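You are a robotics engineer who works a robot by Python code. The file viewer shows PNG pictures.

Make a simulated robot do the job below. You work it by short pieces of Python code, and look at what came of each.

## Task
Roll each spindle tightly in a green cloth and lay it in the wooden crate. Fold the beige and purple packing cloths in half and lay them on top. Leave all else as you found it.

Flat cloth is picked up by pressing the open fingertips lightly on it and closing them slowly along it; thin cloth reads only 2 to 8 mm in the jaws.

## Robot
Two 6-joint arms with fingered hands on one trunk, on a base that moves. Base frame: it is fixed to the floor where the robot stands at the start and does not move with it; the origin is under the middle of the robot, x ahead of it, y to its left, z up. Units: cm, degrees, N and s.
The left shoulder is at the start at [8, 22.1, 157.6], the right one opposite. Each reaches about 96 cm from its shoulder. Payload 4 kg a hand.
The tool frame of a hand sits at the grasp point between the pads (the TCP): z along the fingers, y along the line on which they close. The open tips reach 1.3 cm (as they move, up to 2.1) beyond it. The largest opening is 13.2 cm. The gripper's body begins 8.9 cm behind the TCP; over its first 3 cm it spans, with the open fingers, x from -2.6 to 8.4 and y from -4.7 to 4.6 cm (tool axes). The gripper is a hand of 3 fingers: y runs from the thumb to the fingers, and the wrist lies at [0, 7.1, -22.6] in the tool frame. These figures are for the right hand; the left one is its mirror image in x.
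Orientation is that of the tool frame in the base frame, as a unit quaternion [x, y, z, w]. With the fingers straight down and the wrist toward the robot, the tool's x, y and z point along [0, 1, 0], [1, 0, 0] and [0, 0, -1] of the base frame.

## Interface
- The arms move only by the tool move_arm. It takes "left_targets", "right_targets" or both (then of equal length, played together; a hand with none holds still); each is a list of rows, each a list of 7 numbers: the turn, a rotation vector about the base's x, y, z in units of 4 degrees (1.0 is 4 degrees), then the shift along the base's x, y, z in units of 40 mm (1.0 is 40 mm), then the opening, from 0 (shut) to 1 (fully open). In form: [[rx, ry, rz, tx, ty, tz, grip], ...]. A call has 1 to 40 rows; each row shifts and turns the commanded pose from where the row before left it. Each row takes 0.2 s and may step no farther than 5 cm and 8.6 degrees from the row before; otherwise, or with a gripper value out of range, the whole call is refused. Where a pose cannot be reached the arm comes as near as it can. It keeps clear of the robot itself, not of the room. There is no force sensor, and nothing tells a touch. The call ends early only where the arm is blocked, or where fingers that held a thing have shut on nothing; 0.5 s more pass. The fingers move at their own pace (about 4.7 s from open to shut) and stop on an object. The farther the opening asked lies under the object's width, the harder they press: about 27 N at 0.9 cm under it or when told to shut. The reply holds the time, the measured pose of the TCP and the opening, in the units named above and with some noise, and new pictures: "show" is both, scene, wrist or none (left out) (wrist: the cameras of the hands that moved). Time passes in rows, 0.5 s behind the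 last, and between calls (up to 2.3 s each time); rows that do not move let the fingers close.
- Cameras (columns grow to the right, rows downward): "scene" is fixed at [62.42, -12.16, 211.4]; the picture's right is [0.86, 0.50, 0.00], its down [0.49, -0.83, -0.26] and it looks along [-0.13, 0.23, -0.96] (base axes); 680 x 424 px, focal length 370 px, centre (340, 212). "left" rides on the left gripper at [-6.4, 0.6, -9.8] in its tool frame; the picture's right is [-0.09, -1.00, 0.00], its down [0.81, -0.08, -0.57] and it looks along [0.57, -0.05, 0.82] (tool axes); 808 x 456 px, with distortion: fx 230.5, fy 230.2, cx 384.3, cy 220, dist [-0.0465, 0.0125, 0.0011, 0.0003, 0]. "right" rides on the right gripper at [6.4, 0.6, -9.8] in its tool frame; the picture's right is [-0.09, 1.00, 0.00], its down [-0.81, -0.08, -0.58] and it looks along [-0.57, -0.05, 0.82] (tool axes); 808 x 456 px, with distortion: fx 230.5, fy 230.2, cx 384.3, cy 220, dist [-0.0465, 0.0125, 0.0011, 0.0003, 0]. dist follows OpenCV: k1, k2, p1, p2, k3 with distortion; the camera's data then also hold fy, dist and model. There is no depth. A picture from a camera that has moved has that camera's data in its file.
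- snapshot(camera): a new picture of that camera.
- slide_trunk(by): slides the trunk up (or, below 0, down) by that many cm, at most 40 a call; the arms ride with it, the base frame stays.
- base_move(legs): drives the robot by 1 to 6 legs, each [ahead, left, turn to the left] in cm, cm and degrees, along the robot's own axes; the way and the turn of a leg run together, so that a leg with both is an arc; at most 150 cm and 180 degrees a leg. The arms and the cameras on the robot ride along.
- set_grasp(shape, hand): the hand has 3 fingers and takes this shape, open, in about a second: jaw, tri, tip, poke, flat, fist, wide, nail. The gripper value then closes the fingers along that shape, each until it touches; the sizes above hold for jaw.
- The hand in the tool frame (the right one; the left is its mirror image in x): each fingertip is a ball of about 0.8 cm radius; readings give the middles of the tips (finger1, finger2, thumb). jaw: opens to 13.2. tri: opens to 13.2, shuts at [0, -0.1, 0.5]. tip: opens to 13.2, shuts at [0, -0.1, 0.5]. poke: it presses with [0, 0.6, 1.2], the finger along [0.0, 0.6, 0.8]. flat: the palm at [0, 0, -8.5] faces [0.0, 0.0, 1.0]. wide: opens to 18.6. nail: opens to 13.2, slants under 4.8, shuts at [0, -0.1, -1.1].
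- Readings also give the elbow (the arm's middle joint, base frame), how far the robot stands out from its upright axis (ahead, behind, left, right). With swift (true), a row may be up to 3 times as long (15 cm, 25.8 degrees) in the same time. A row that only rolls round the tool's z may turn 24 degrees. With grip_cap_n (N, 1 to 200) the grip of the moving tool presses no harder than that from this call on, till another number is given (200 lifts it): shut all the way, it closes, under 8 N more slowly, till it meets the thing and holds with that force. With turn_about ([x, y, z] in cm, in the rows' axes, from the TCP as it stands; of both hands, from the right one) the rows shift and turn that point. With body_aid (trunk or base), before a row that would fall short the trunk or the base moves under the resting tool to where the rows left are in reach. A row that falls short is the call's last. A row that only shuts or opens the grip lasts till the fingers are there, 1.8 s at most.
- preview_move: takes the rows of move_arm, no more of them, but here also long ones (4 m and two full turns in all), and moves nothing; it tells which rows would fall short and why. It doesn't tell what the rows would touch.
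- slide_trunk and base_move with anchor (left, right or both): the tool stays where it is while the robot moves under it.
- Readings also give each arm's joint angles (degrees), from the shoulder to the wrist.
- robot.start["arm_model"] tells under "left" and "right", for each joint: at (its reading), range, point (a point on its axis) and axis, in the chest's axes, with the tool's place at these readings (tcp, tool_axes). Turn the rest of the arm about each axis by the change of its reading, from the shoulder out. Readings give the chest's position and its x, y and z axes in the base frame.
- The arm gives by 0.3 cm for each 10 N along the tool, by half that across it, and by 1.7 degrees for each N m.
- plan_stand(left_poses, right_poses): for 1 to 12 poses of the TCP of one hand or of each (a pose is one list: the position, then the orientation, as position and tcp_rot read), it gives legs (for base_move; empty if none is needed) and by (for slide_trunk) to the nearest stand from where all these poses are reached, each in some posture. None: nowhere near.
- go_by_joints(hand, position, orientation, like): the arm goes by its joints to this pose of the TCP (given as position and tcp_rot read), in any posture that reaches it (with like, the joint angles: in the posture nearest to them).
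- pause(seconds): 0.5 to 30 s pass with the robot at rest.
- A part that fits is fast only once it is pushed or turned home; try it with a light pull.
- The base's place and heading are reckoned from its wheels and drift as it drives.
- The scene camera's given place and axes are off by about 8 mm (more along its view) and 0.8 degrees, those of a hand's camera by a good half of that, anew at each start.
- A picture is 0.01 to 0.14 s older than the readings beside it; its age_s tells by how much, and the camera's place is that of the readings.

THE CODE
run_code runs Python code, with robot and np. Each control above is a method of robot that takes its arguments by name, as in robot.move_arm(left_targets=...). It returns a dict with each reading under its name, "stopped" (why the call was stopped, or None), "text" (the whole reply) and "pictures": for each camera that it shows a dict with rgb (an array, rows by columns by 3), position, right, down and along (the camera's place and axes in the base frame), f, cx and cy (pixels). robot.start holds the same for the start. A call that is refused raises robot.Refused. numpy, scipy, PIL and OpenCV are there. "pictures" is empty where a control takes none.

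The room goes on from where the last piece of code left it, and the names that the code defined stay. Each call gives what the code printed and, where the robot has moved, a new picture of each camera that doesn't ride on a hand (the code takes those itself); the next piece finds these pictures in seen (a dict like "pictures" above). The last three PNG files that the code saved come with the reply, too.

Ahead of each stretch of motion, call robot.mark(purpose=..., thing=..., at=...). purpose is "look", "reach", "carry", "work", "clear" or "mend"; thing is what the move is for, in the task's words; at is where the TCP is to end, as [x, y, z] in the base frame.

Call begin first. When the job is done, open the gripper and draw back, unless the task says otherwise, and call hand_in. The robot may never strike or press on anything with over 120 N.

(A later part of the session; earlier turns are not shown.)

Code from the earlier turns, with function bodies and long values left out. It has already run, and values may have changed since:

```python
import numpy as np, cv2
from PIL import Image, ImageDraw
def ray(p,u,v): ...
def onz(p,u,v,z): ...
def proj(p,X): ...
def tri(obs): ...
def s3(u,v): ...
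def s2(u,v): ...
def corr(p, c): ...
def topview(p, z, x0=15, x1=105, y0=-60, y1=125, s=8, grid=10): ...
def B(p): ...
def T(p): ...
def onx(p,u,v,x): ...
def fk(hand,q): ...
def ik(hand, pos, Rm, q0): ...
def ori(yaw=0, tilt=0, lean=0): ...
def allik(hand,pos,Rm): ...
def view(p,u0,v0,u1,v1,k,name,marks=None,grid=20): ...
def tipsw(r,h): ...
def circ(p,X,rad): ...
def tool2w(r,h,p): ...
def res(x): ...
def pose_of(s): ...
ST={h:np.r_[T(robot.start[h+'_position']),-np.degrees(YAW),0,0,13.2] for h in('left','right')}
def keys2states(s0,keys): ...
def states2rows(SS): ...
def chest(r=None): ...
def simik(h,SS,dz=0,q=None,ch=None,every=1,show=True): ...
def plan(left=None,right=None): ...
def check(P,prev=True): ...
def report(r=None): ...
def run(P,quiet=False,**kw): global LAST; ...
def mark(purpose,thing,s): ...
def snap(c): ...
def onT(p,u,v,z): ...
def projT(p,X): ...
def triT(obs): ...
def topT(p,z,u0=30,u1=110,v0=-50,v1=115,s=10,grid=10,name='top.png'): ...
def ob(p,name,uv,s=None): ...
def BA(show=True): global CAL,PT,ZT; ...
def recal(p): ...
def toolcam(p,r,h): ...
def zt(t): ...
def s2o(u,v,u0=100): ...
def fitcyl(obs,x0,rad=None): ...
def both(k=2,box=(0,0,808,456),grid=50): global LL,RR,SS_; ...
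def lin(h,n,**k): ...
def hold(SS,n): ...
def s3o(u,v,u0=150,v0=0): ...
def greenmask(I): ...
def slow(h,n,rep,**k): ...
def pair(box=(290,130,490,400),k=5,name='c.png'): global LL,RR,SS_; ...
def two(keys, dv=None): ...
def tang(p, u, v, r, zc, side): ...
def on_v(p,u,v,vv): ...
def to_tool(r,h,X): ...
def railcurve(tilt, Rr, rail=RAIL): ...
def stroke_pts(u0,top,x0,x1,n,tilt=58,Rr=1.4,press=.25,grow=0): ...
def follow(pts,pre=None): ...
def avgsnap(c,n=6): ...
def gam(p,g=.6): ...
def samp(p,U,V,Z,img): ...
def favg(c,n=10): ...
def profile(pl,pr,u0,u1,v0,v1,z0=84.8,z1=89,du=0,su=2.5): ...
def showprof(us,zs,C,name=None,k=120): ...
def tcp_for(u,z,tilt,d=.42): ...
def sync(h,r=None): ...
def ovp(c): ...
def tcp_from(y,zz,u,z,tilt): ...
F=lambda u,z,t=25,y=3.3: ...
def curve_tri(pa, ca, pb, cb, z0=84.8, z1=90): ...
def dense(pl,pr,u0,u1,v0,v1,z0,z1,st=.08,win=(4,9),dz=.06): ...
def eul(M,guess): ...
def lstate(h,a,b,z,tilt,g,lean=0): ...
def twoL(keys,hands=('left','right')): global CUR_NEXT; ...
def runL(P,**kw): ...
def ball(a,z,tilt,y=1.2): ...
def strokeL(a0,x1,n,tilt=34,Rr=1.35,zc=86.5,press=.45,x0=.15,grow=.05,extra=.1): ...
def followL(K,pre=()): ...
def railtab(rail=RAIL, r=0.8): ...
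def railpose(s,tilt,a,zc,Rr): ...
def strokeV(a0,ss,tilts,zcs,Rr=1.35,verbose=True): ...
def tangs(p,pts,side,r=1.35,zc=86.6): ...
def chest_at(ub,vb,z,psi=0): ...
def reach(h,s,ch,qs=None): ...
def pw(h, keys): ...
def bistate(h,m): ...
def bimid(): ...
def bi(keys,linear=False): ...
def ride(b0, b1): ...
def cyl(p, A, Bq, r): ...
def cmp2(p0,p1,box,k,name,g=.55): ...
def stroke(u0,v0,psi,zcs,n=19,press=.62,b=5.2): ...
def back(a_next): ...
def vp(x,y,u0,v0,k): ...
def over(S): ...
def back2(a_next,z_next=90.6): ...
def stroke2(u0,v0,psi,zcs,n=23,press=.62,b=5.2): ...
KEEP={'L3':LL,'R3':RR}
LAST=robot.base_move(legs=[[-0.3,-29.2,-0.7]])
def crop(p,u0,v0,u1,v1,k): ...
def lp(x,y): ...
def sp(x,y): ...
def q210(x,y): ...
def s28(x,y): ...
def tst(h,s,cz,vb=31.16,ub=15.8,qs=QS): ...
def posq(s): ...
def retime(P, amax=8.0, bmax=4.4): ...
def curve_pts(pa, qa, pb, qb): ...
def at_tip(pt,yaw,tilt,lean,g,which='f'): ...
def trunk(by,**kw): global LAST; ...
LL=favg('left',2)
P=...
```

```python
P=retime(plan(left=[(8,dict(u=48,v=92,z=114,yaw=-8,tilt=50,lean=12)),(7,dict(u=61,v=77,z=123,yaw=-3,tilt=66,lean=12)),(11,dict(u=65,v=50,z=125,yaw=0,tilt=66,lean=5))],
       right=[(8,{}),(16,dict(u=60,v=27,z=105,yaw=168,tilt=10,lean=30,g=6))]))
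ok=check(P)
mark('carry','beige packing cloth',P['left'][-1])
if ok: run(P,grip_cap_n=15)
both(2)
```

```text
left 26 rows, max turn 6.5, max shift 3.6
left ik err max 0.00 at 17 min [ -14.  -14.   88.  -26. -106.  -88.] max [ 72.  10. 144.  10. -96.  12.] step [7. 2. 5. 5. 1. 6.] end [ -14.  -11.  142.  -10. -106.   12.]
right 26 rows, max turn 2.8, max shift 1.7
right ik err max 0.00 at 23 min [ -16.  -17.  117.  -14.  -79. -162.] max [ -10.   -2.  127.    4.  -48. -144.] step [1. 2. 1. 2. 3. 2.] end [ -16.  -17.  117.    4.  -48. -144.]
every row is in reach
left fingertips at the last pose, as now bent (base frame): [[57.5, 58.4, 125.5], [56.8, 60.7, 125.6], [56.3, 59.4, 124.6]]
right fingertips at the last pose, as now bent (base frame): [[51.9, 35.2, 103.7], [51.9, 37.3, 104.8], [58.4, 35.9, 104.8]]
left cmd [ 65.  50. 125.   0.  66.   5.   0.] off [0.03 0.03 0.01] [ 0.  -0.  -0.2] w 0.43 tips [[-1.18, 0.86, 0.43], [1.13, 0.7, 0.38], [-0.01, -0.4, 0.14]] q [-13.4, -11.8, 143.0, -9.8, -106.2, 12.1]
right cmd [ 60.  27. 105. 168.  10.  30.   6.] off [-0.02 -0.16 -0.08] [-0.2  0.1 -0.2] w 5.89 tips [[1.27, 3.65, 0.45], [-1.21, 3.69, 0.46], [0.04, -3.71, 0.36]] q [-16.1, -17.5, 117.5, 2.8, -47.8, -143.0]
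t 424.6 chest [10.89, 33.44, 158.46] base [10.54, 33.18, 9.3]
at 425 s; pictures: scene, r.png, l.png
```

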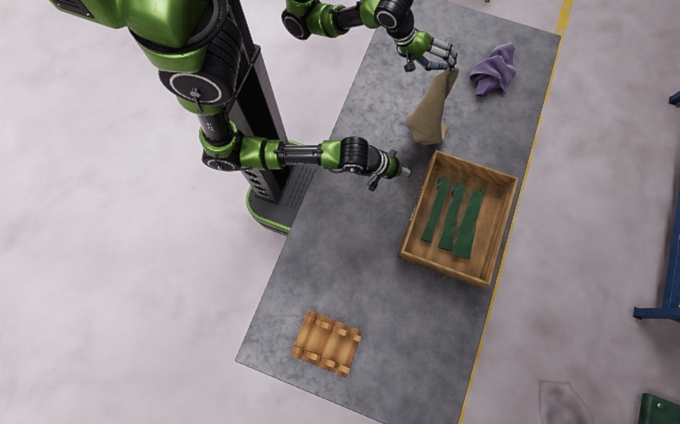

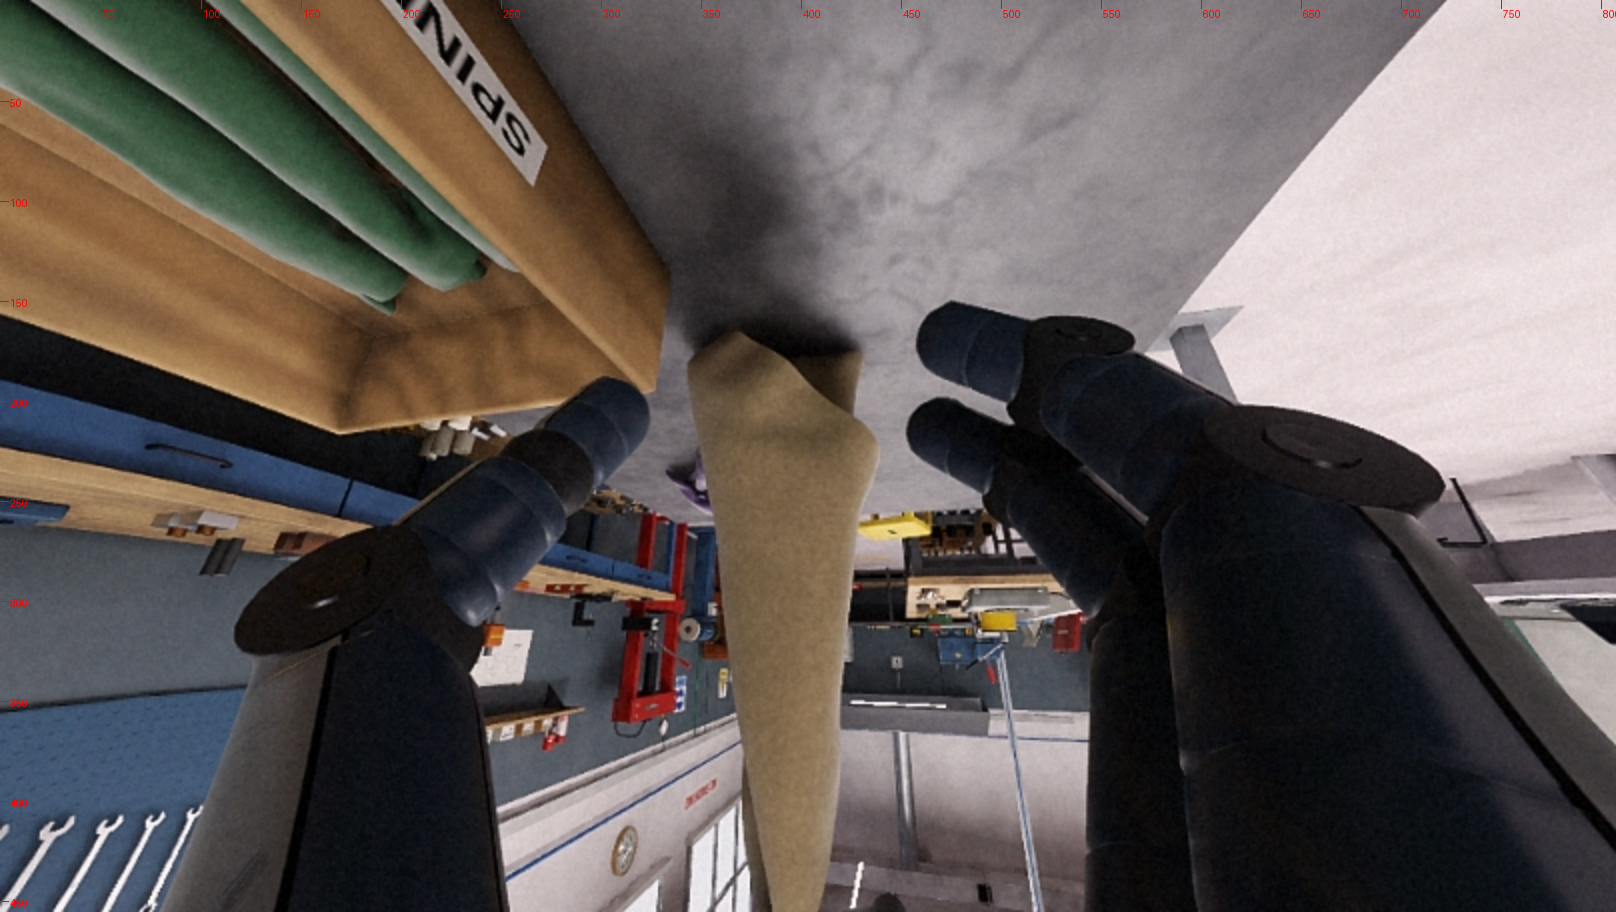

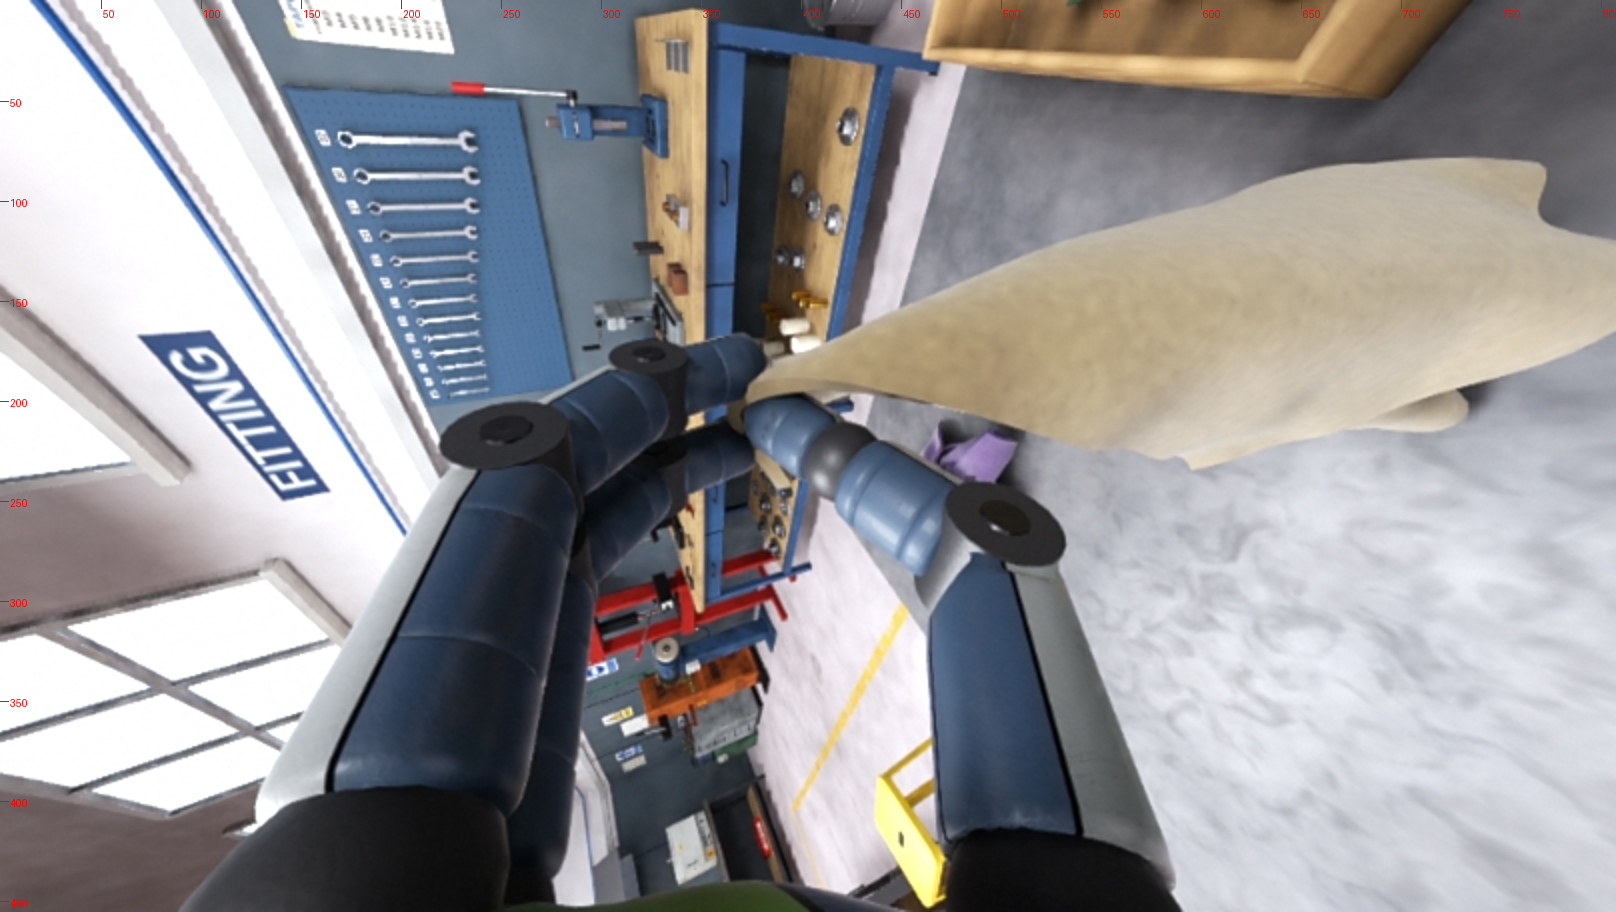

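```python
LL=favg('left',5);RR=favg('right',6);S_=favg('scene',10);KEEP['H1']=(LL,RR,S_)
view(LL,330,150,470,270,8,'l.png',grid=20)
a=view(RR,320,140,460,456,4,None,grid=20);b=view(S_,390,40,480,160,10,None,grid=10)
I=Image.new('RGB',(a.width+b.width,max(a.height,b.height)));I.paste(a,(0,0));I.paste(b,(a.width,0));I=Image.fromarray((255*(np.array(I)/255.)**.7).astype('uint8'));I.save('c.png')
a=view(LL,480,50,808,260,5,None,grid=20);a=Image.fromarray((255*(np.array(a)/255.)**1.6).astype('uint8'));a.save('l2.png')
```

```text
at 427 s; pictures: l.png, c.png, l2.png
```

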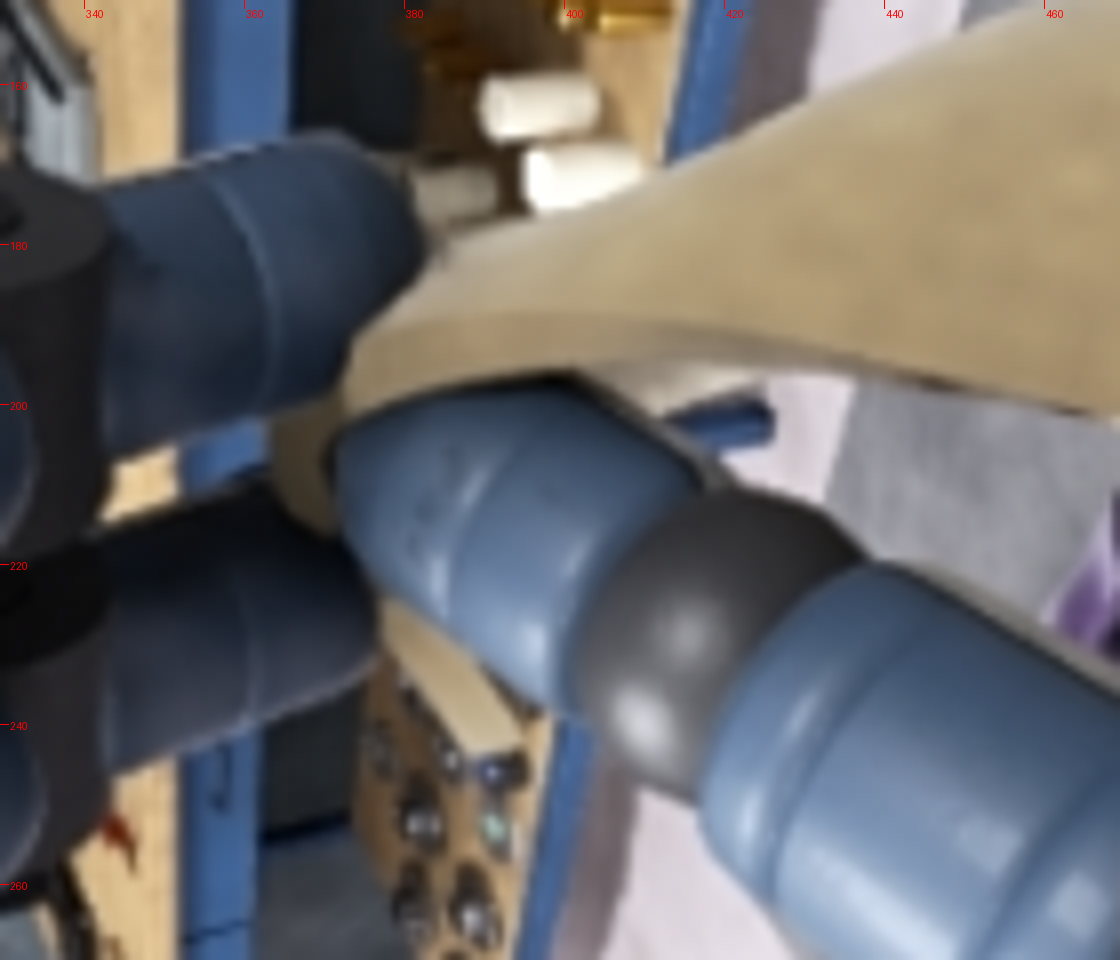

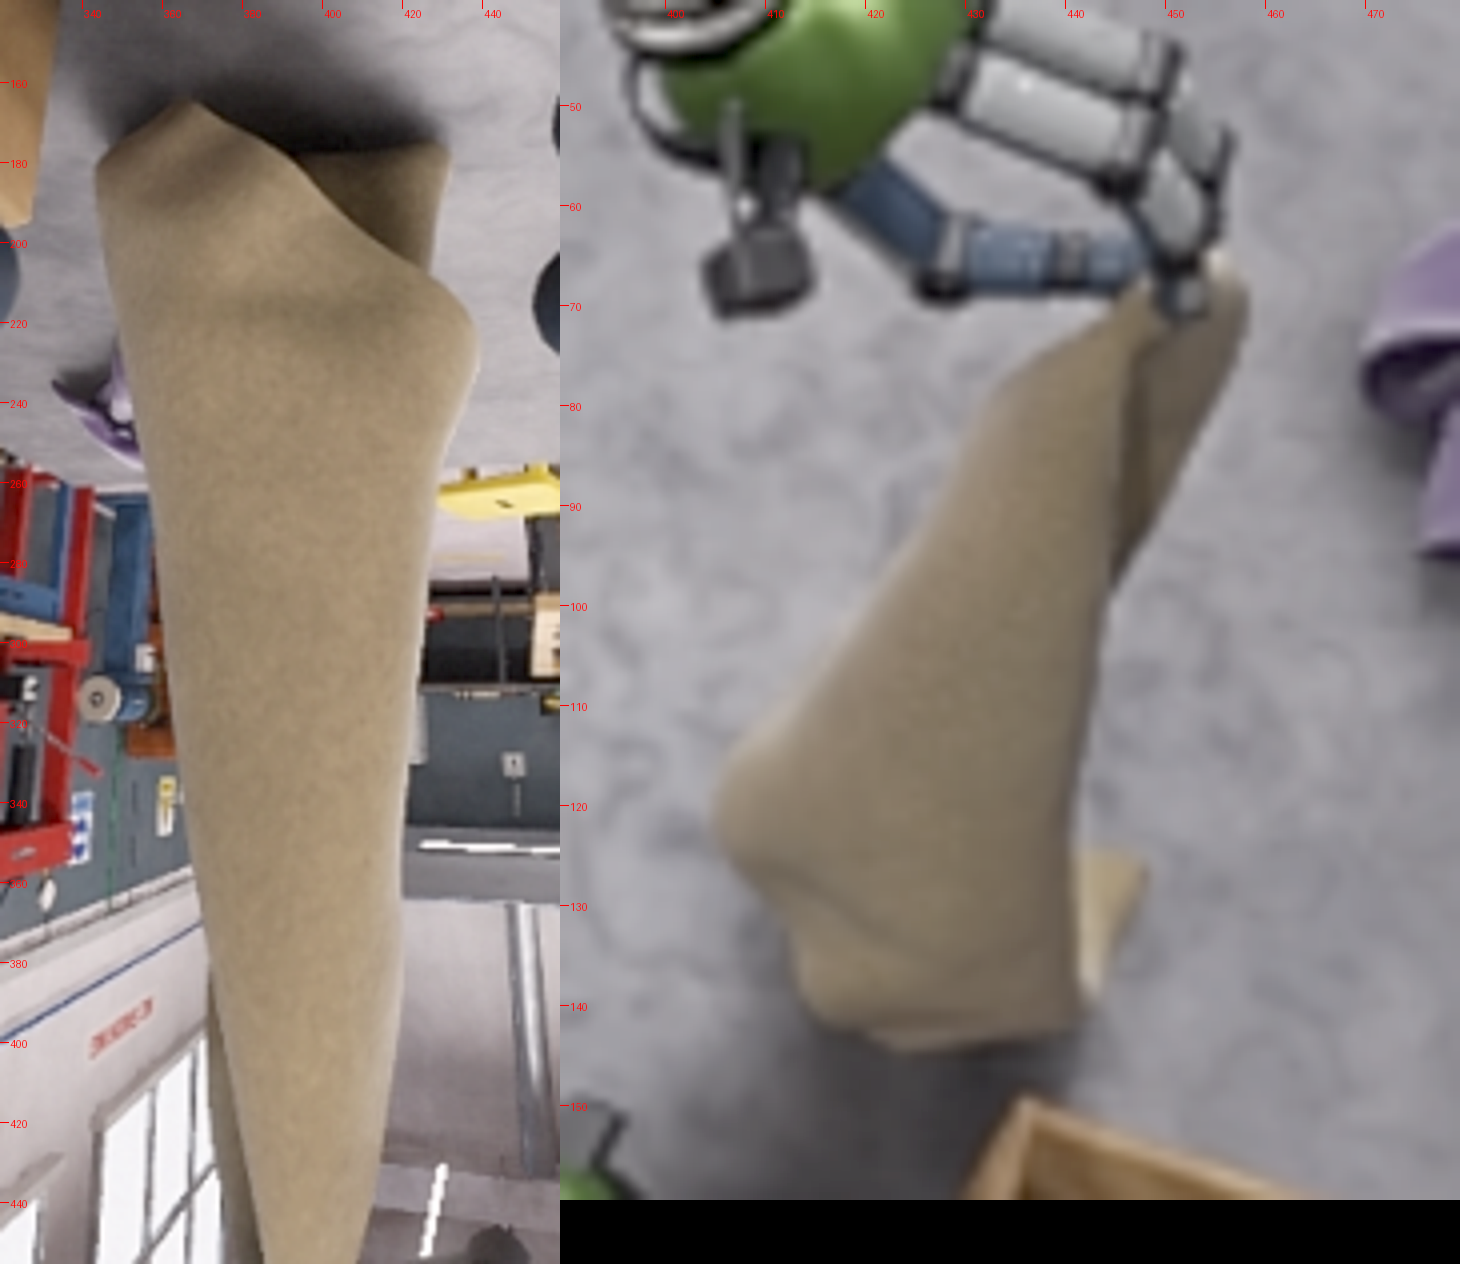

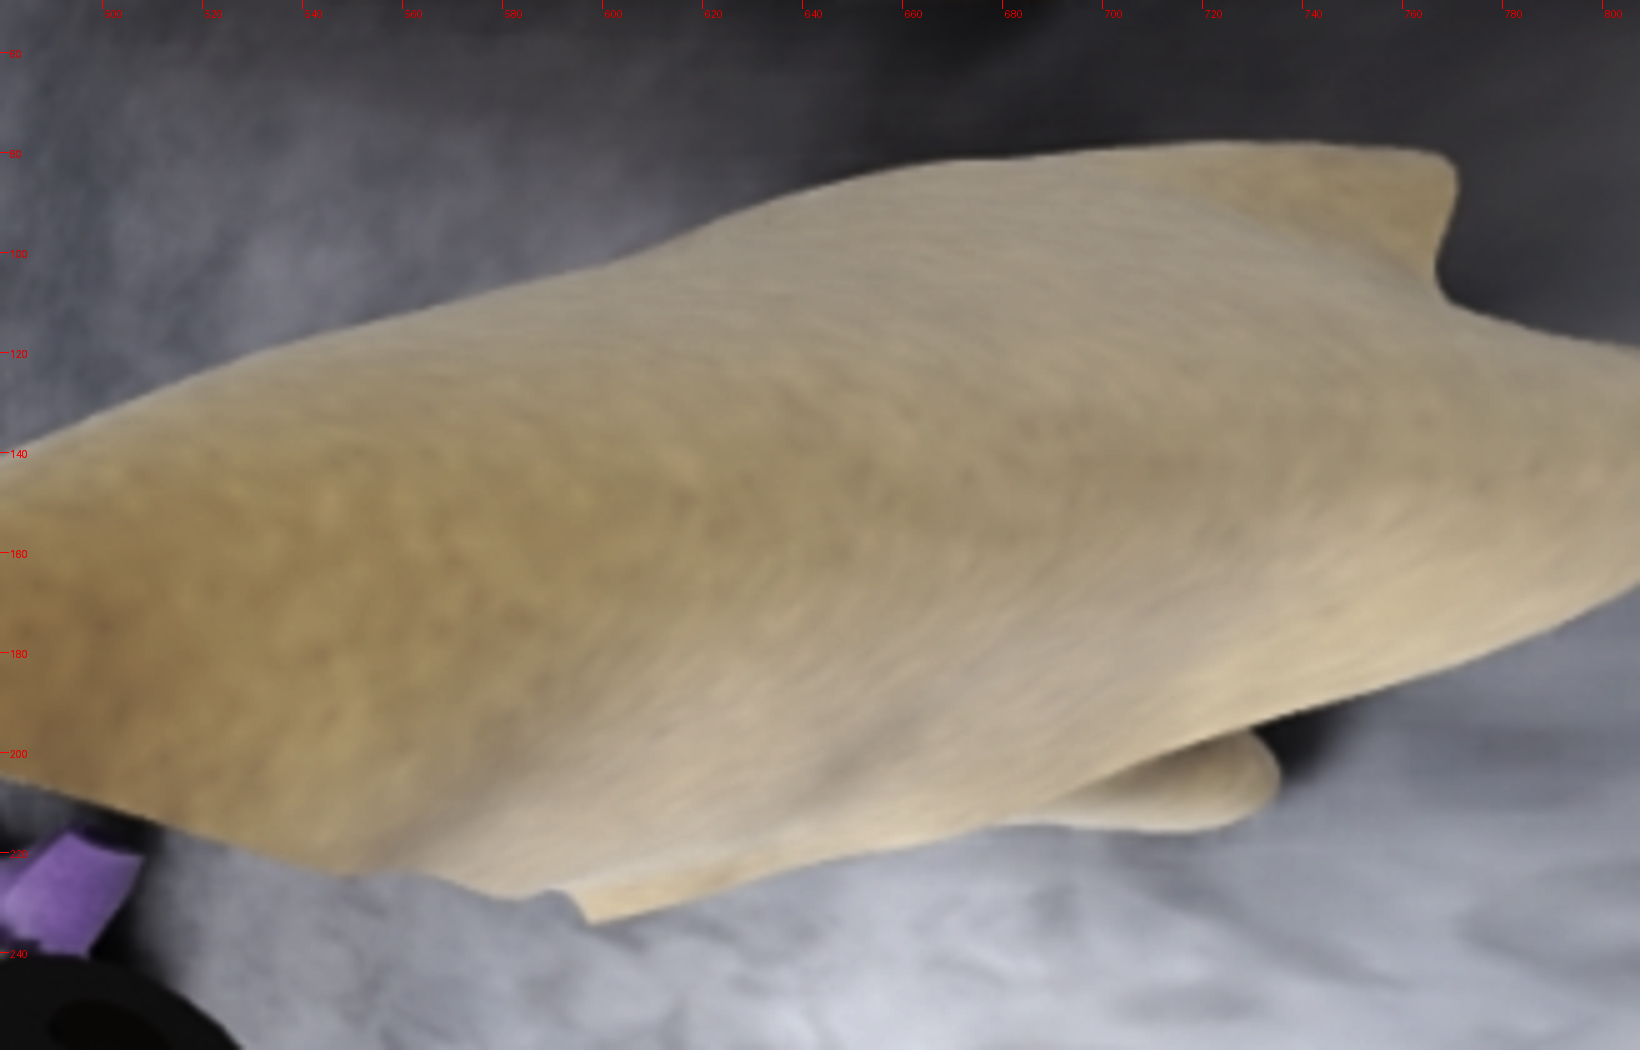

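```python
G=np.array([65.3,50,124.8])
def on_sphere(p,q,c,r):
    o,d=ray(p,*q);o=T(o);d=T(d);d=d/np.linalg.norm(d);b=d@(o-c);D=b*b-((o-c)@(o-c)-r*r)
    return o+(-b+np.sqrt(D))*d if D>0 else None
print('cam',T(LL['position']))
for q in [(440,194),(480,205),(520,217),(548,225),(585,229),(598,234),(735,205),(770,82),(807,140)]:
    print(q,[on_sphere(LL,q,G,r).round(1) for r in(20,27,35)],onT(LL,*q,85.5).round(1))
def sq(x,y): return vp(x-560,y,390,40,10)
def rq(x,y): return vp(x,y,320,140,4)
print('tail corner',onT(S_,*sq(1145,860),85.5))
print('bulge',triT([(S_,*sq(715,810)),(RR,*rq(478,335))]))
print('low1',triT([(S_,*sq(900,1050)),(RR,*rq(192,100))]),triT([(LL,770,82),(RR,*rq(192,100))]))
print('low2',triT([(S_,*sq(1085,1020)),(RR,*rq(97,175))]))
print('low3',triT([(LL,735,205),(RR,*rq(450,148))]))
```

```text
cam [ 56.85382606  43.03703191 128.94024431]
(440, 194) [array([ 76.4,  58.9, 110.8]), array([ 80.9,  62.5, 106.6]), array([ 85.9,  66.6, 101.9])] [103.6  81.   85.5]
(480, 205) [array([ 72.2,  58.2, 107.9]), array([ 75.8,  61.9, 102.9]), array([79.9, 65.9, 97.3])] [88.5 74.5 85.5]
(520, 217) [array([ 68. ,  57.2, 106.3]), array([ 70.8,  60.8, 100.7]), array([73.9, 64.8, 94.3])] [78.3 70.3 85.5]
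(548, 225) [array([ 65.4,  56.3, 105.8]), array([67.6, 59.8, 99.7]), array([70.1, 63.7, 93. ])] [72.9 68.  85.5]
(585, 229) [array([ 62.8,  54.7, 105.5]), array([64.4, 57.9, 99. ]), array([66.3, 61.5, 91.8])] [67.9 64.6 85.5]
(598, 234) [array([ 61.8,  54.4, 105.6]), array([63.2, 57.6, 99. ]), array([64.8, 61.1, 91.6])] [66.1 64.1 85.5]
(735, 205) [array([ 58. ,  48.5, 106.2]), array([58.4, 50.3, 98.7]), array([58.8, 52.2, 90.5])] [59.1 53.4 85.5]
(770, 82) [array([ 61. ,  43.1, 106.5]), array([62.5, 43.1, 98.8]), array([64. , 43.2, 90.5])] [65.  43.2 85.5]
(807, 140) [array([ 58.6,  45.1, 106.6]), array([59.2, 45.8, 98.9]), array([59.8, 46.5, 90.4])] [60.2 47.  85.5]
tail corner [74.22751299 56.64484155 85.5       ]
bulge (array([58.53, 45.3 , 98.2 ]), [0.16, 0.16])
low1 (array([67.88, 44.4 , 88.26]), [0.01, 0.01]) (array([65.72, 42.83, 89.51]), [1.52, 1.52])
low2 (array([73.6 , 48.17, 88.2 ]), [0.23, 0.23])
low3 (array([59.01, 53.32, 85.82]), [0.05, 0.05])
at 427 s; pictures: none, as the robot has not moved
```

```python
P=retime(plan(left=[(3,dict(u=64.3,v=48,z=124,yaw=-4)),(9,dict(u=59.5,v=33,z=111,yaw=-42,tilt=66,lean=-12)),(9,dict(u=54,v=16,z=95,yaw=-85,tilt=55,lean=-25))],
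       right=[(12,dict(u=60,v=2,z=106,yaw=150,tilt=8,lean=12,g=4.5)),(7,dict(u=58,v=-6,z=105,yaw=140,lean=10))]))
check(P)
for h in P:
    p,M=pose_of(P[h][-1]);print(h,T(p+M@[0,7.1,-22.6]).round(1))
```

```text
left 21 rows, max turn 6.3, max shift 3.5
left ik err max 0.00 at 21 min [ -72.  -18.   75.  -54. -106.    4.] max [-13.   1. 142. -10. -81.  14.] step [4. 3. 6. 3. 2. 1.] end [-72.   1.  75. -54. -81.   4.]
right 21 rows, max turn 3.0, max shift 2.8
right ik err max 0.00 at 10 min [ -16.  -18.  117.    3.  -65. -166.] max [  30.  -12.  122.    4.  -48. -144.] step [4. 1. 1. 0. 2. 2.] end [  30.  -12.  119.    4.  -65. -166.]
every row is in reach
left fingertips at the last pose, as now bent (base frame): [[50.4, 23.1, 94.1], [51.8, 23.6, 95.9], [51.0, 24.5, 94.8]]
right fingertips at the last pose, as now bent (base frame): [[54.4, 3.9, 104.2], [55.6, 5.9, 104.7], [61.5, 1.1, 104.5]]
left [ 35.1  19.1 109. ]
right [ 49.4  -5.4 127.1]
at 427 s; pictures: scene
```

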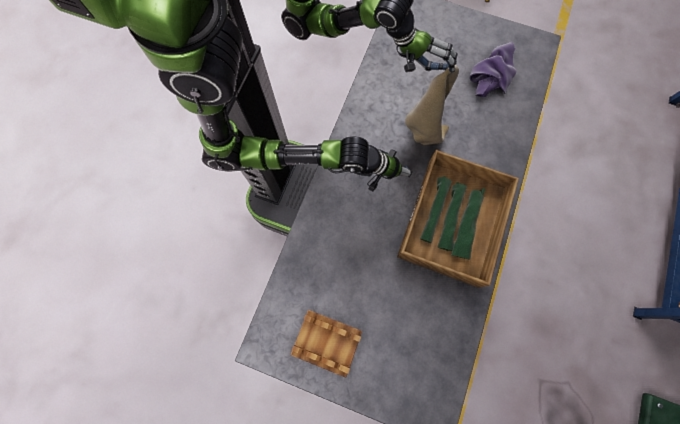

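```python
mark('work','spread beige packing cloth',P['left'][-1])
run(P,grip_cap_n=15)
both(2)
S_=favg('scene',6);topT(S_,87,30,85,0,75,14,5,'top.png')
```

```text
left cmd [ 54.  16.  95. -85.  55. -25.   0.] off [-0.03  0.16 -0.03] [0.  0.3 0. ] w 0.43 tips [[-1.22, 0.85, 0.47], [1.13, 0.7, 0.38], [-0.01, -0.4, 0.14]] q [-71.8, -0.1, 76.1, -53.7, -81.7, 4.4]
right cmd [ 58.   -6.  105.  140.    8.   10.    4.5] off [-0.12 -0.05 -0.03] [-0.2  0.2 -0.1] w 4.52 tips [[1.15, 3.06, 0.51], [-1.16, 3.01, 0.53], [0.0, -3.1, 0.47]] q [30.6, -12.8, 119.2, 3.9, -65.2, -166.5]
t 432.5 chest [10.89, 33.32, 158.46] base [10.54, 33.18, 9.3]
at 432 s; pictures: scene, r.png, l.png, top.png
```

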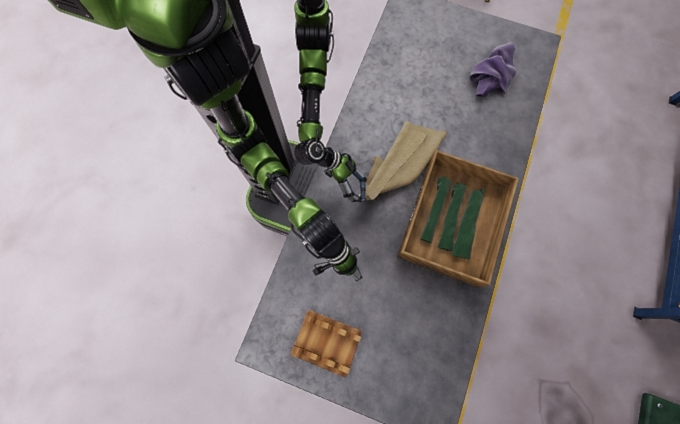

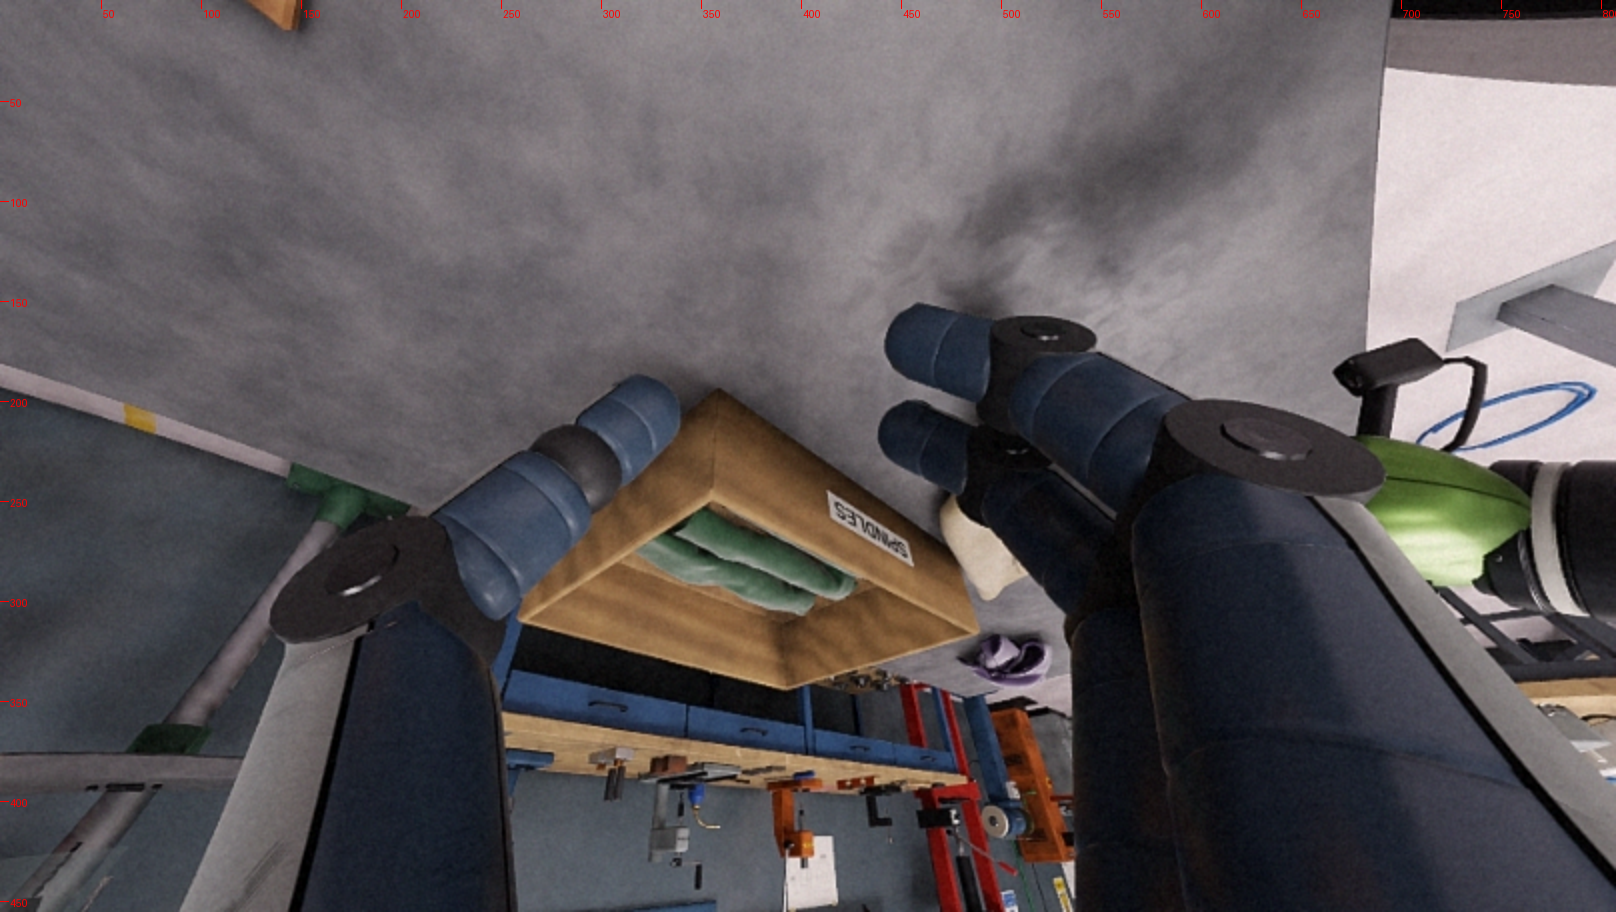

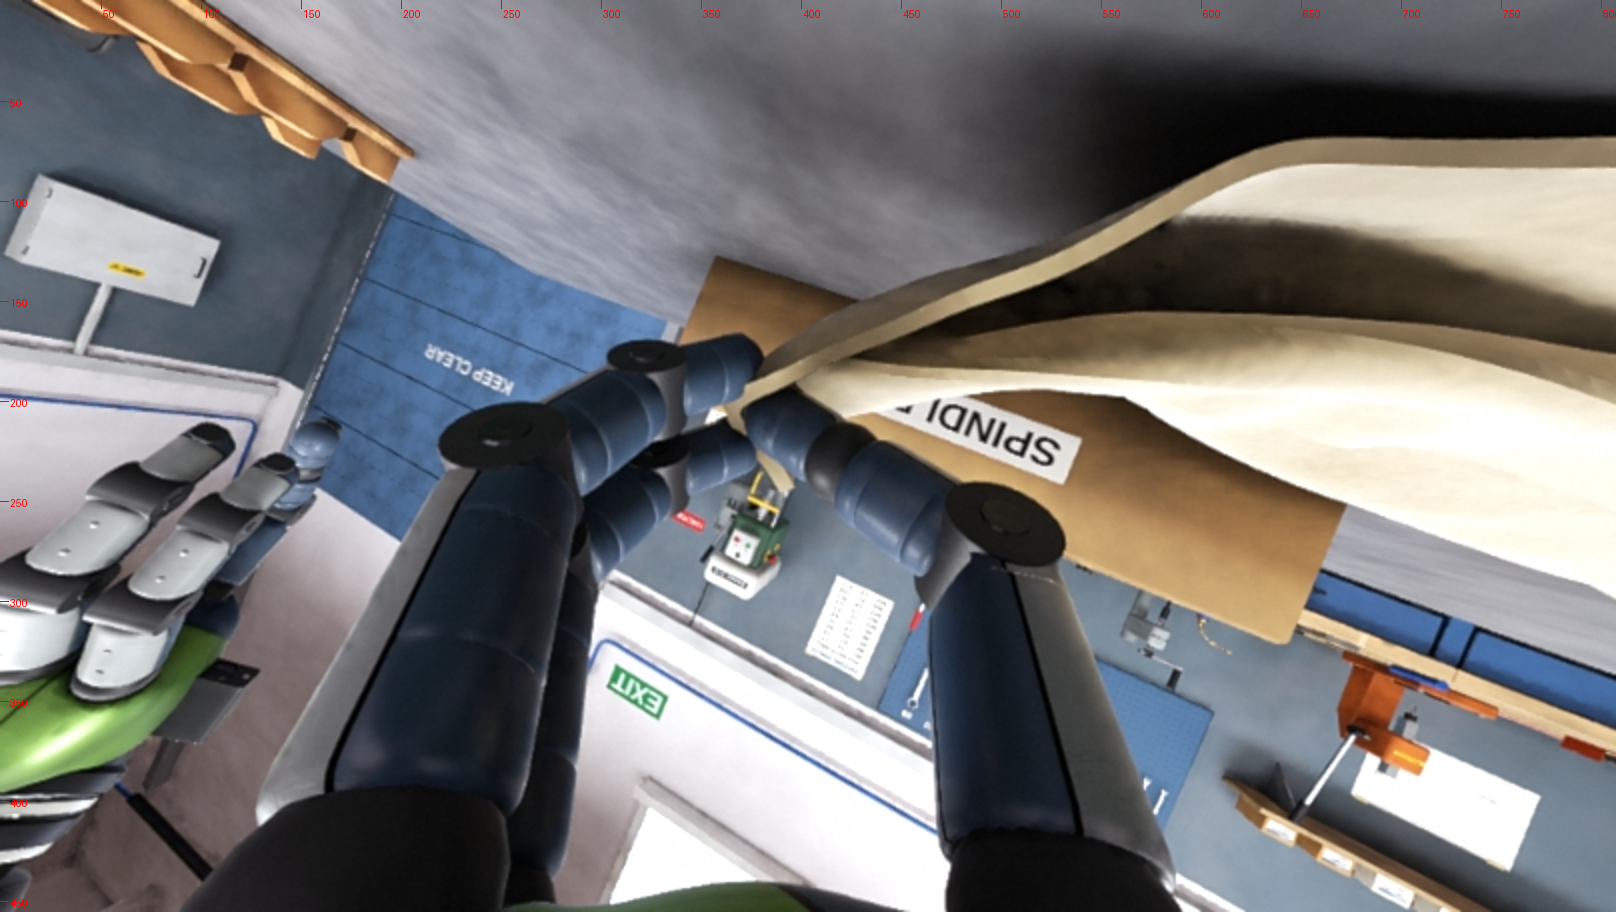

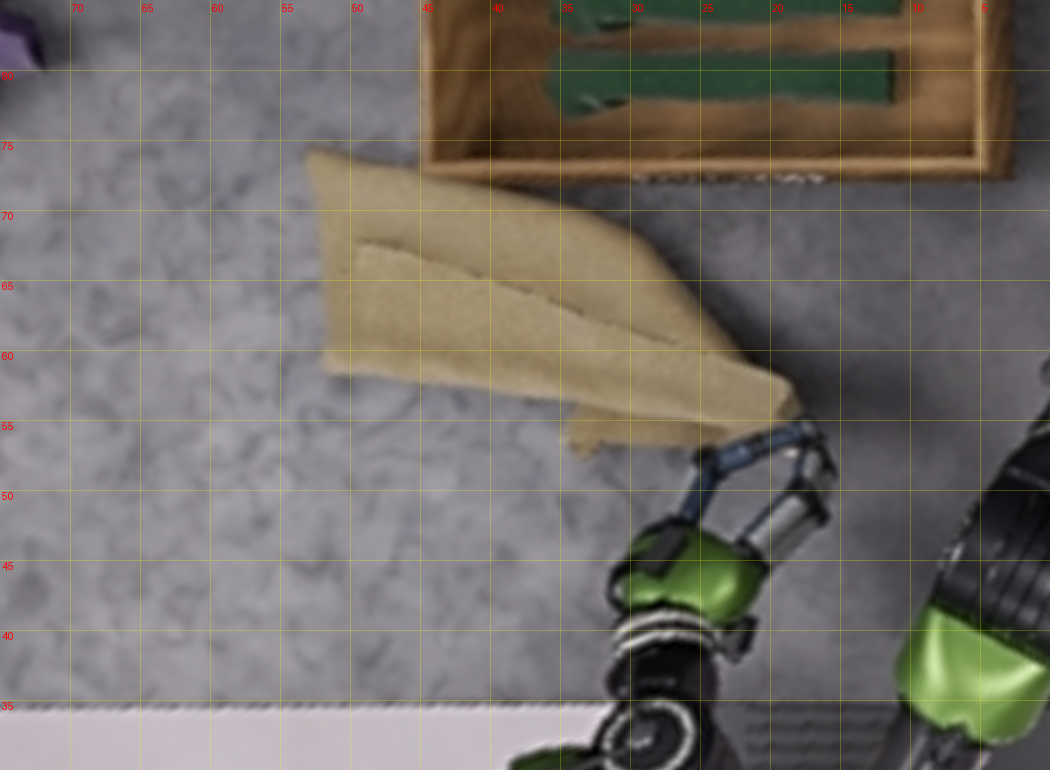

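```python
S_=favg('scene',16);KEEP['S2']=S_
a=view(S_,345,112,455,210,13,None,grid=10);a=Image.fromarray((255*(np.clip(np.array(a)/255.*1.25,0,1))**1.3).astype('uint8'));a.save('s.png')
print([onT(LL,*s2(*q),85.3).round(1) for q in [(1290,152),(1450,152),(1610,152)]])
```

```text
[array([54.2, 24.6, 85.3]), array([53.6, 26.6, 85.3]), array([53.4, 28.1, 85.3])]
at 432 s; pictures: s.png
```

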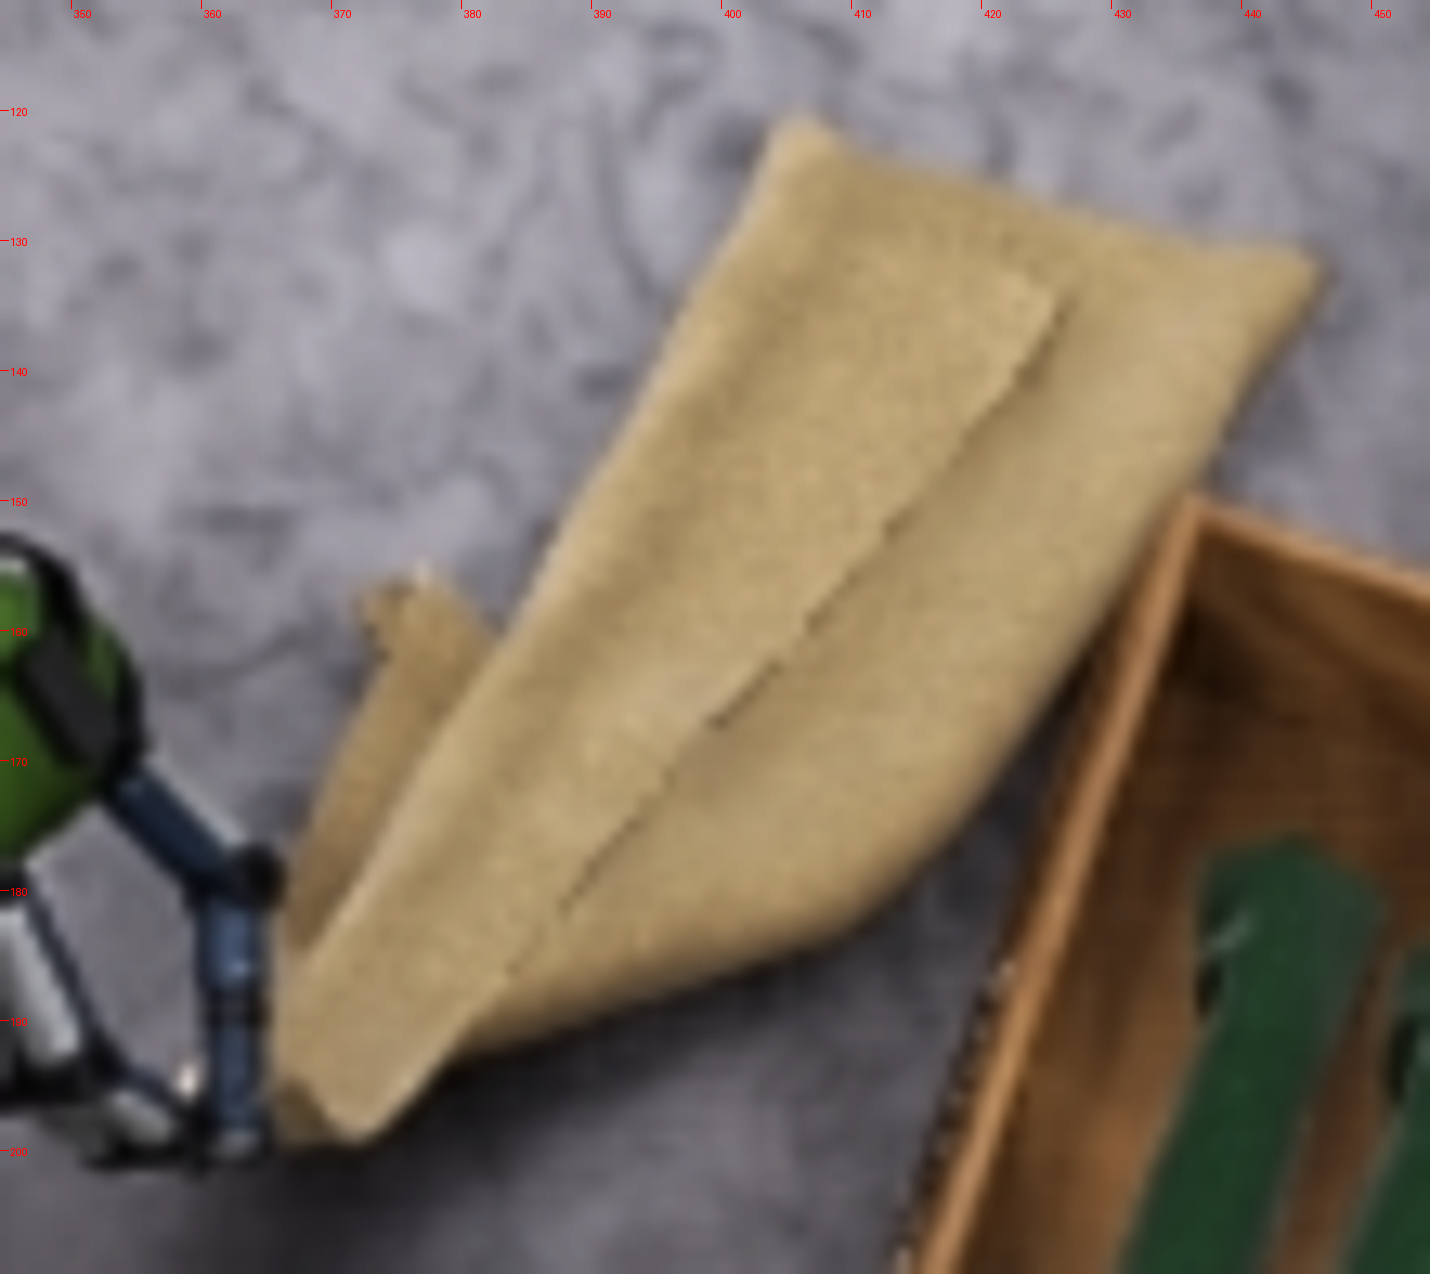

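```python
P=retime(plan(left=[(8,dict(u=57.5,v=26,z=112,yaw=-78,tilt=68,lean=-8)),(9,dict(u=61,v=37,z=123,yaw=-65,tilt=80,lean=15))],
       right=[(6,{}),(13,dict(u=48,v=15,z=102,yaw=115,tilt=38,lean=28))]))
check(P)
def wrist(s):
    p,M=pose_of(s);return T(p+M@[0,7.1,-22.6]).round(1)
for i in range(0,len(P['left']),3): print(i,wrist(P['left'][i]),P['left'][i][:3].round(),wrist(P['right'][i]),P['right'][i][:3].round())
```

```text
left 19 rows, max turn 4.3, max shift 3.3
left ik err max 0.60 at 18 min [ -71.   -7.   75.  -75. -115.   -6.] max [-57.   0. 116. -54. -81.   4.] step [2. 1. 5. 2. 4. 2.] end [ -57.   -6.  116.  -75. -115.   -1.]
right 19 rows, max turn 4.2, max shift 2.7
right ik err max 0.00 at 16 min [  -5.  -46.  119.  -32.  -65. -166.] max [ 30. -12. 126.   5. -27. -80.] step [ 6.  4.  2. 10.  5. 15.] end [ -5. -46. 123. -32. -27. -80.]
left hand would fall short: row 15 (row 15: joint 5 at its end (1 is at the shoulder); short by 1.4 cm and 3.0 degrees; the last pose is in reach with the trunk moved by -35.0 cm; with body_aid the robot looks for a place from which the rows are in reach)
right hand would fall short: row 11, 12, 13, 14, 15, 16, 17, 18, 19 (row 11: the arm would meet the robot's body; short by 0.3 cm and 0.0 degrees; the last pose is in reach with the trunk moved by -5.0 cm; with body_aid the robot looks for a place from which the rows are in reach)
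left fingertips at the last pose, as now bent (base frame): [[55.4, 45.1, 122.1], [55.2, 46.1, 124.3], [54.5, 46.4, 122.8]]
right fingertips at the last pose, as now bent (base frame): [[42.5, 24.0, 101.0], [43.8, 25.0, 102.7], [47.4, 20.2, 101.4]]
0 [ 35.1  19.1 109. ] [54. 16. 95.] [ 49.4  -5.4 127.1] [ 58.  -6. 105.]
3 [ 35.2  19.9 112.4] [55. 18. 99.] [ 49.4  -5.4 127.1] [ 58.  -6. 105.]
6 [ 35.7  21.4 118.9] [ 56.  23. 108.] [ 49.4  -5.4 127.1] [ 58.  -6. 105.]
9 [ 36.8  22.6 123.2] [ 58.  27. 114.] [ 46.8  -3.3 126.1] [ 57.  -3. 105.]
12 [ 38.8  23.7 126.5] [ 59.  32. 119.] [ 41.    1.6 123.7] [ 54.   3. 104.]
15 [ 41.   24.7 128.9] [ 61.  36. 122.] [ 35.2   6.7 120.6] [ 50.  10. 103.]
18 [ 41.7  24.9 129.5] [ 61.  37. 123.] [ 31.8   9.8 118.4] [ 48.  15. 102.]
at 432 s; pictures: scene
```

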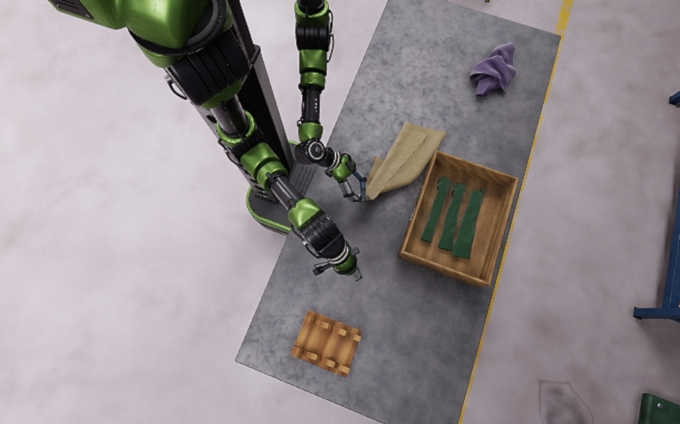

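```python
P=retime(plan(left=[(8,dict(u=59,v=29,z=111,yaw=-76,tilt=68,lean=-10)),(10,dict(u=69,v=50,z=124,yaw=-50,tilt=80,lean=12))],
       right=[(7,{}),(6,dict(u=59,v=8,z=104,yaw=130,tilt=20,lean=15)),(8,dict(u=56,v=31,z=103,yaw=108,tilt=40,lean=22))]))
check(P)
for i in range(0,len(P['left']),3): print(i,wrist(P['left'][i]),P['left'][i][:3].round(),wrist(P['right'][i]),P['right'][i][:3].round())
```

```text
left 21 rows, max turn 4.9, max shift 3.5
left ik err max 0.00 at 12 min [-71. -14.  75. -63. -98.  -6.] max [-28.   0. 126. -54. -81.   4.] step [5. 2. 5. 2. 3. 2.] end [-28. -11. 126. -56. -92.  -4.]
right 21 rows, max turn 4.3, max shift 3.8
right ik err max 0.00 at 10 min [ -51.  -26.  112.  -52.  -77. -166.] max [ 30. -12. 122.   4. -54. -43.] step [10.  2.  2.  8.  5. 15.] end [-51. -20. 112. -52. -77. -43.]
every row is in reach
left fingertips at the last pose, as now bent (base frame): [[61.3, 59.0, 123.4], [61.0, 60.5, 125.2], [60.4, 60.4, 123.7]]
right fingertips at the last pose, as now bent (base frame): [[48.2, 41.4, 102.0], [49.7, 42.3, 103.6], [52.5, 36.9, 102.4]]
0 [ 35.1  19.1 109. ] [54. 16. 95.] [ 49.4  -5.4 127.1] [ 58.  -6. 105.]
3 [ 35.4  20.6 112.1] [55. 19. 99.] [ 49.4  -5.4 127.1] [ 58.  -6. 105.]
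6 [ 36.6  23.9 118.1] [ 57.  25. 107.] [ 49.4  -5.4 127.1] [ 58.  -6. 105.]
9 [ 38.8  27.3 122.7] [ 60.  31. 113.] [ 49.   -3.2 126.6] [ 58.  -4. 105.]
12 [ 42.8  32.3 126.9] [ 64.  39. 118.] [ 47.4   4.8 124.9] [ 59.   5. 104.]
15 [ 47.1  37.5 130.6] [ 67.  47. 122.] [ 44.8  13.5 123. ] [ 59.  14. 104.]
18 [ 49.1  40.  132.1] [ 69.  50. 124.] [ 41.1  23.8 120.7] [ 57.  26. 103.]
21 [ 49.1  40.  132.1] [ 69.  50. 124.] [ 39.2  28.8 119.6] [ 56.  31. 103.]
at 432 s; pictures: scene
```

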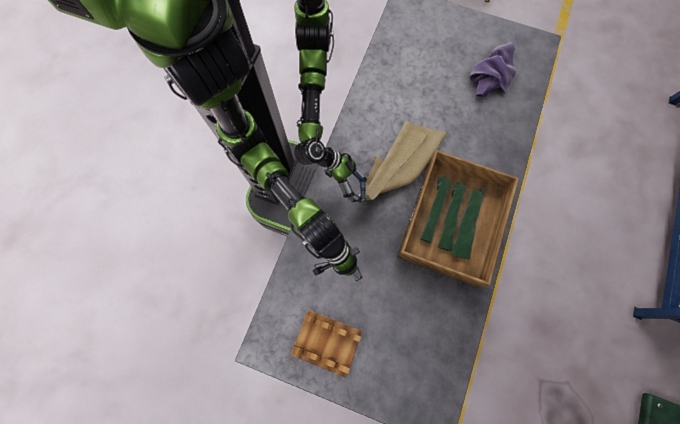

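```python
mark('work','spread beige packing cloth',P['left'][-1])
run(P,grip_cap_n=15)
both(2)
```

```text
left cmd [ 69.  50. 124. -50.  80.  12.   0.] off [ 0.04  0.09 -0.04] [-0.1 -0.  -0.1] w 0.43 tips [[-1.22, 0.69, 0.32], [1.13, 0.7, 0.38], [-0.07, -0.51, 0.11]] q [-28.2, -11.4, 126.7, -56.0, -92.1, -4.0]
right cmd [ 56.   31.  103.  108.   40.   22.    4.5] off [-0.04 -0.08 -0.09] [-0.   0.1  0.1] w 4.52 tips [[1.15, 3.06, 0.51], [-1.16, 3.01, 0.53], [0.0, -3.1, 0.47]] q [-51.3, -20.7, 112.8, -51.9, -77.0, -42.2]
t 438.0 chest [10.87, 33.43, 158.46] base [10.54, 33.19, 9.3]
at 438 s; pictures: scene, r.png, l.png
```

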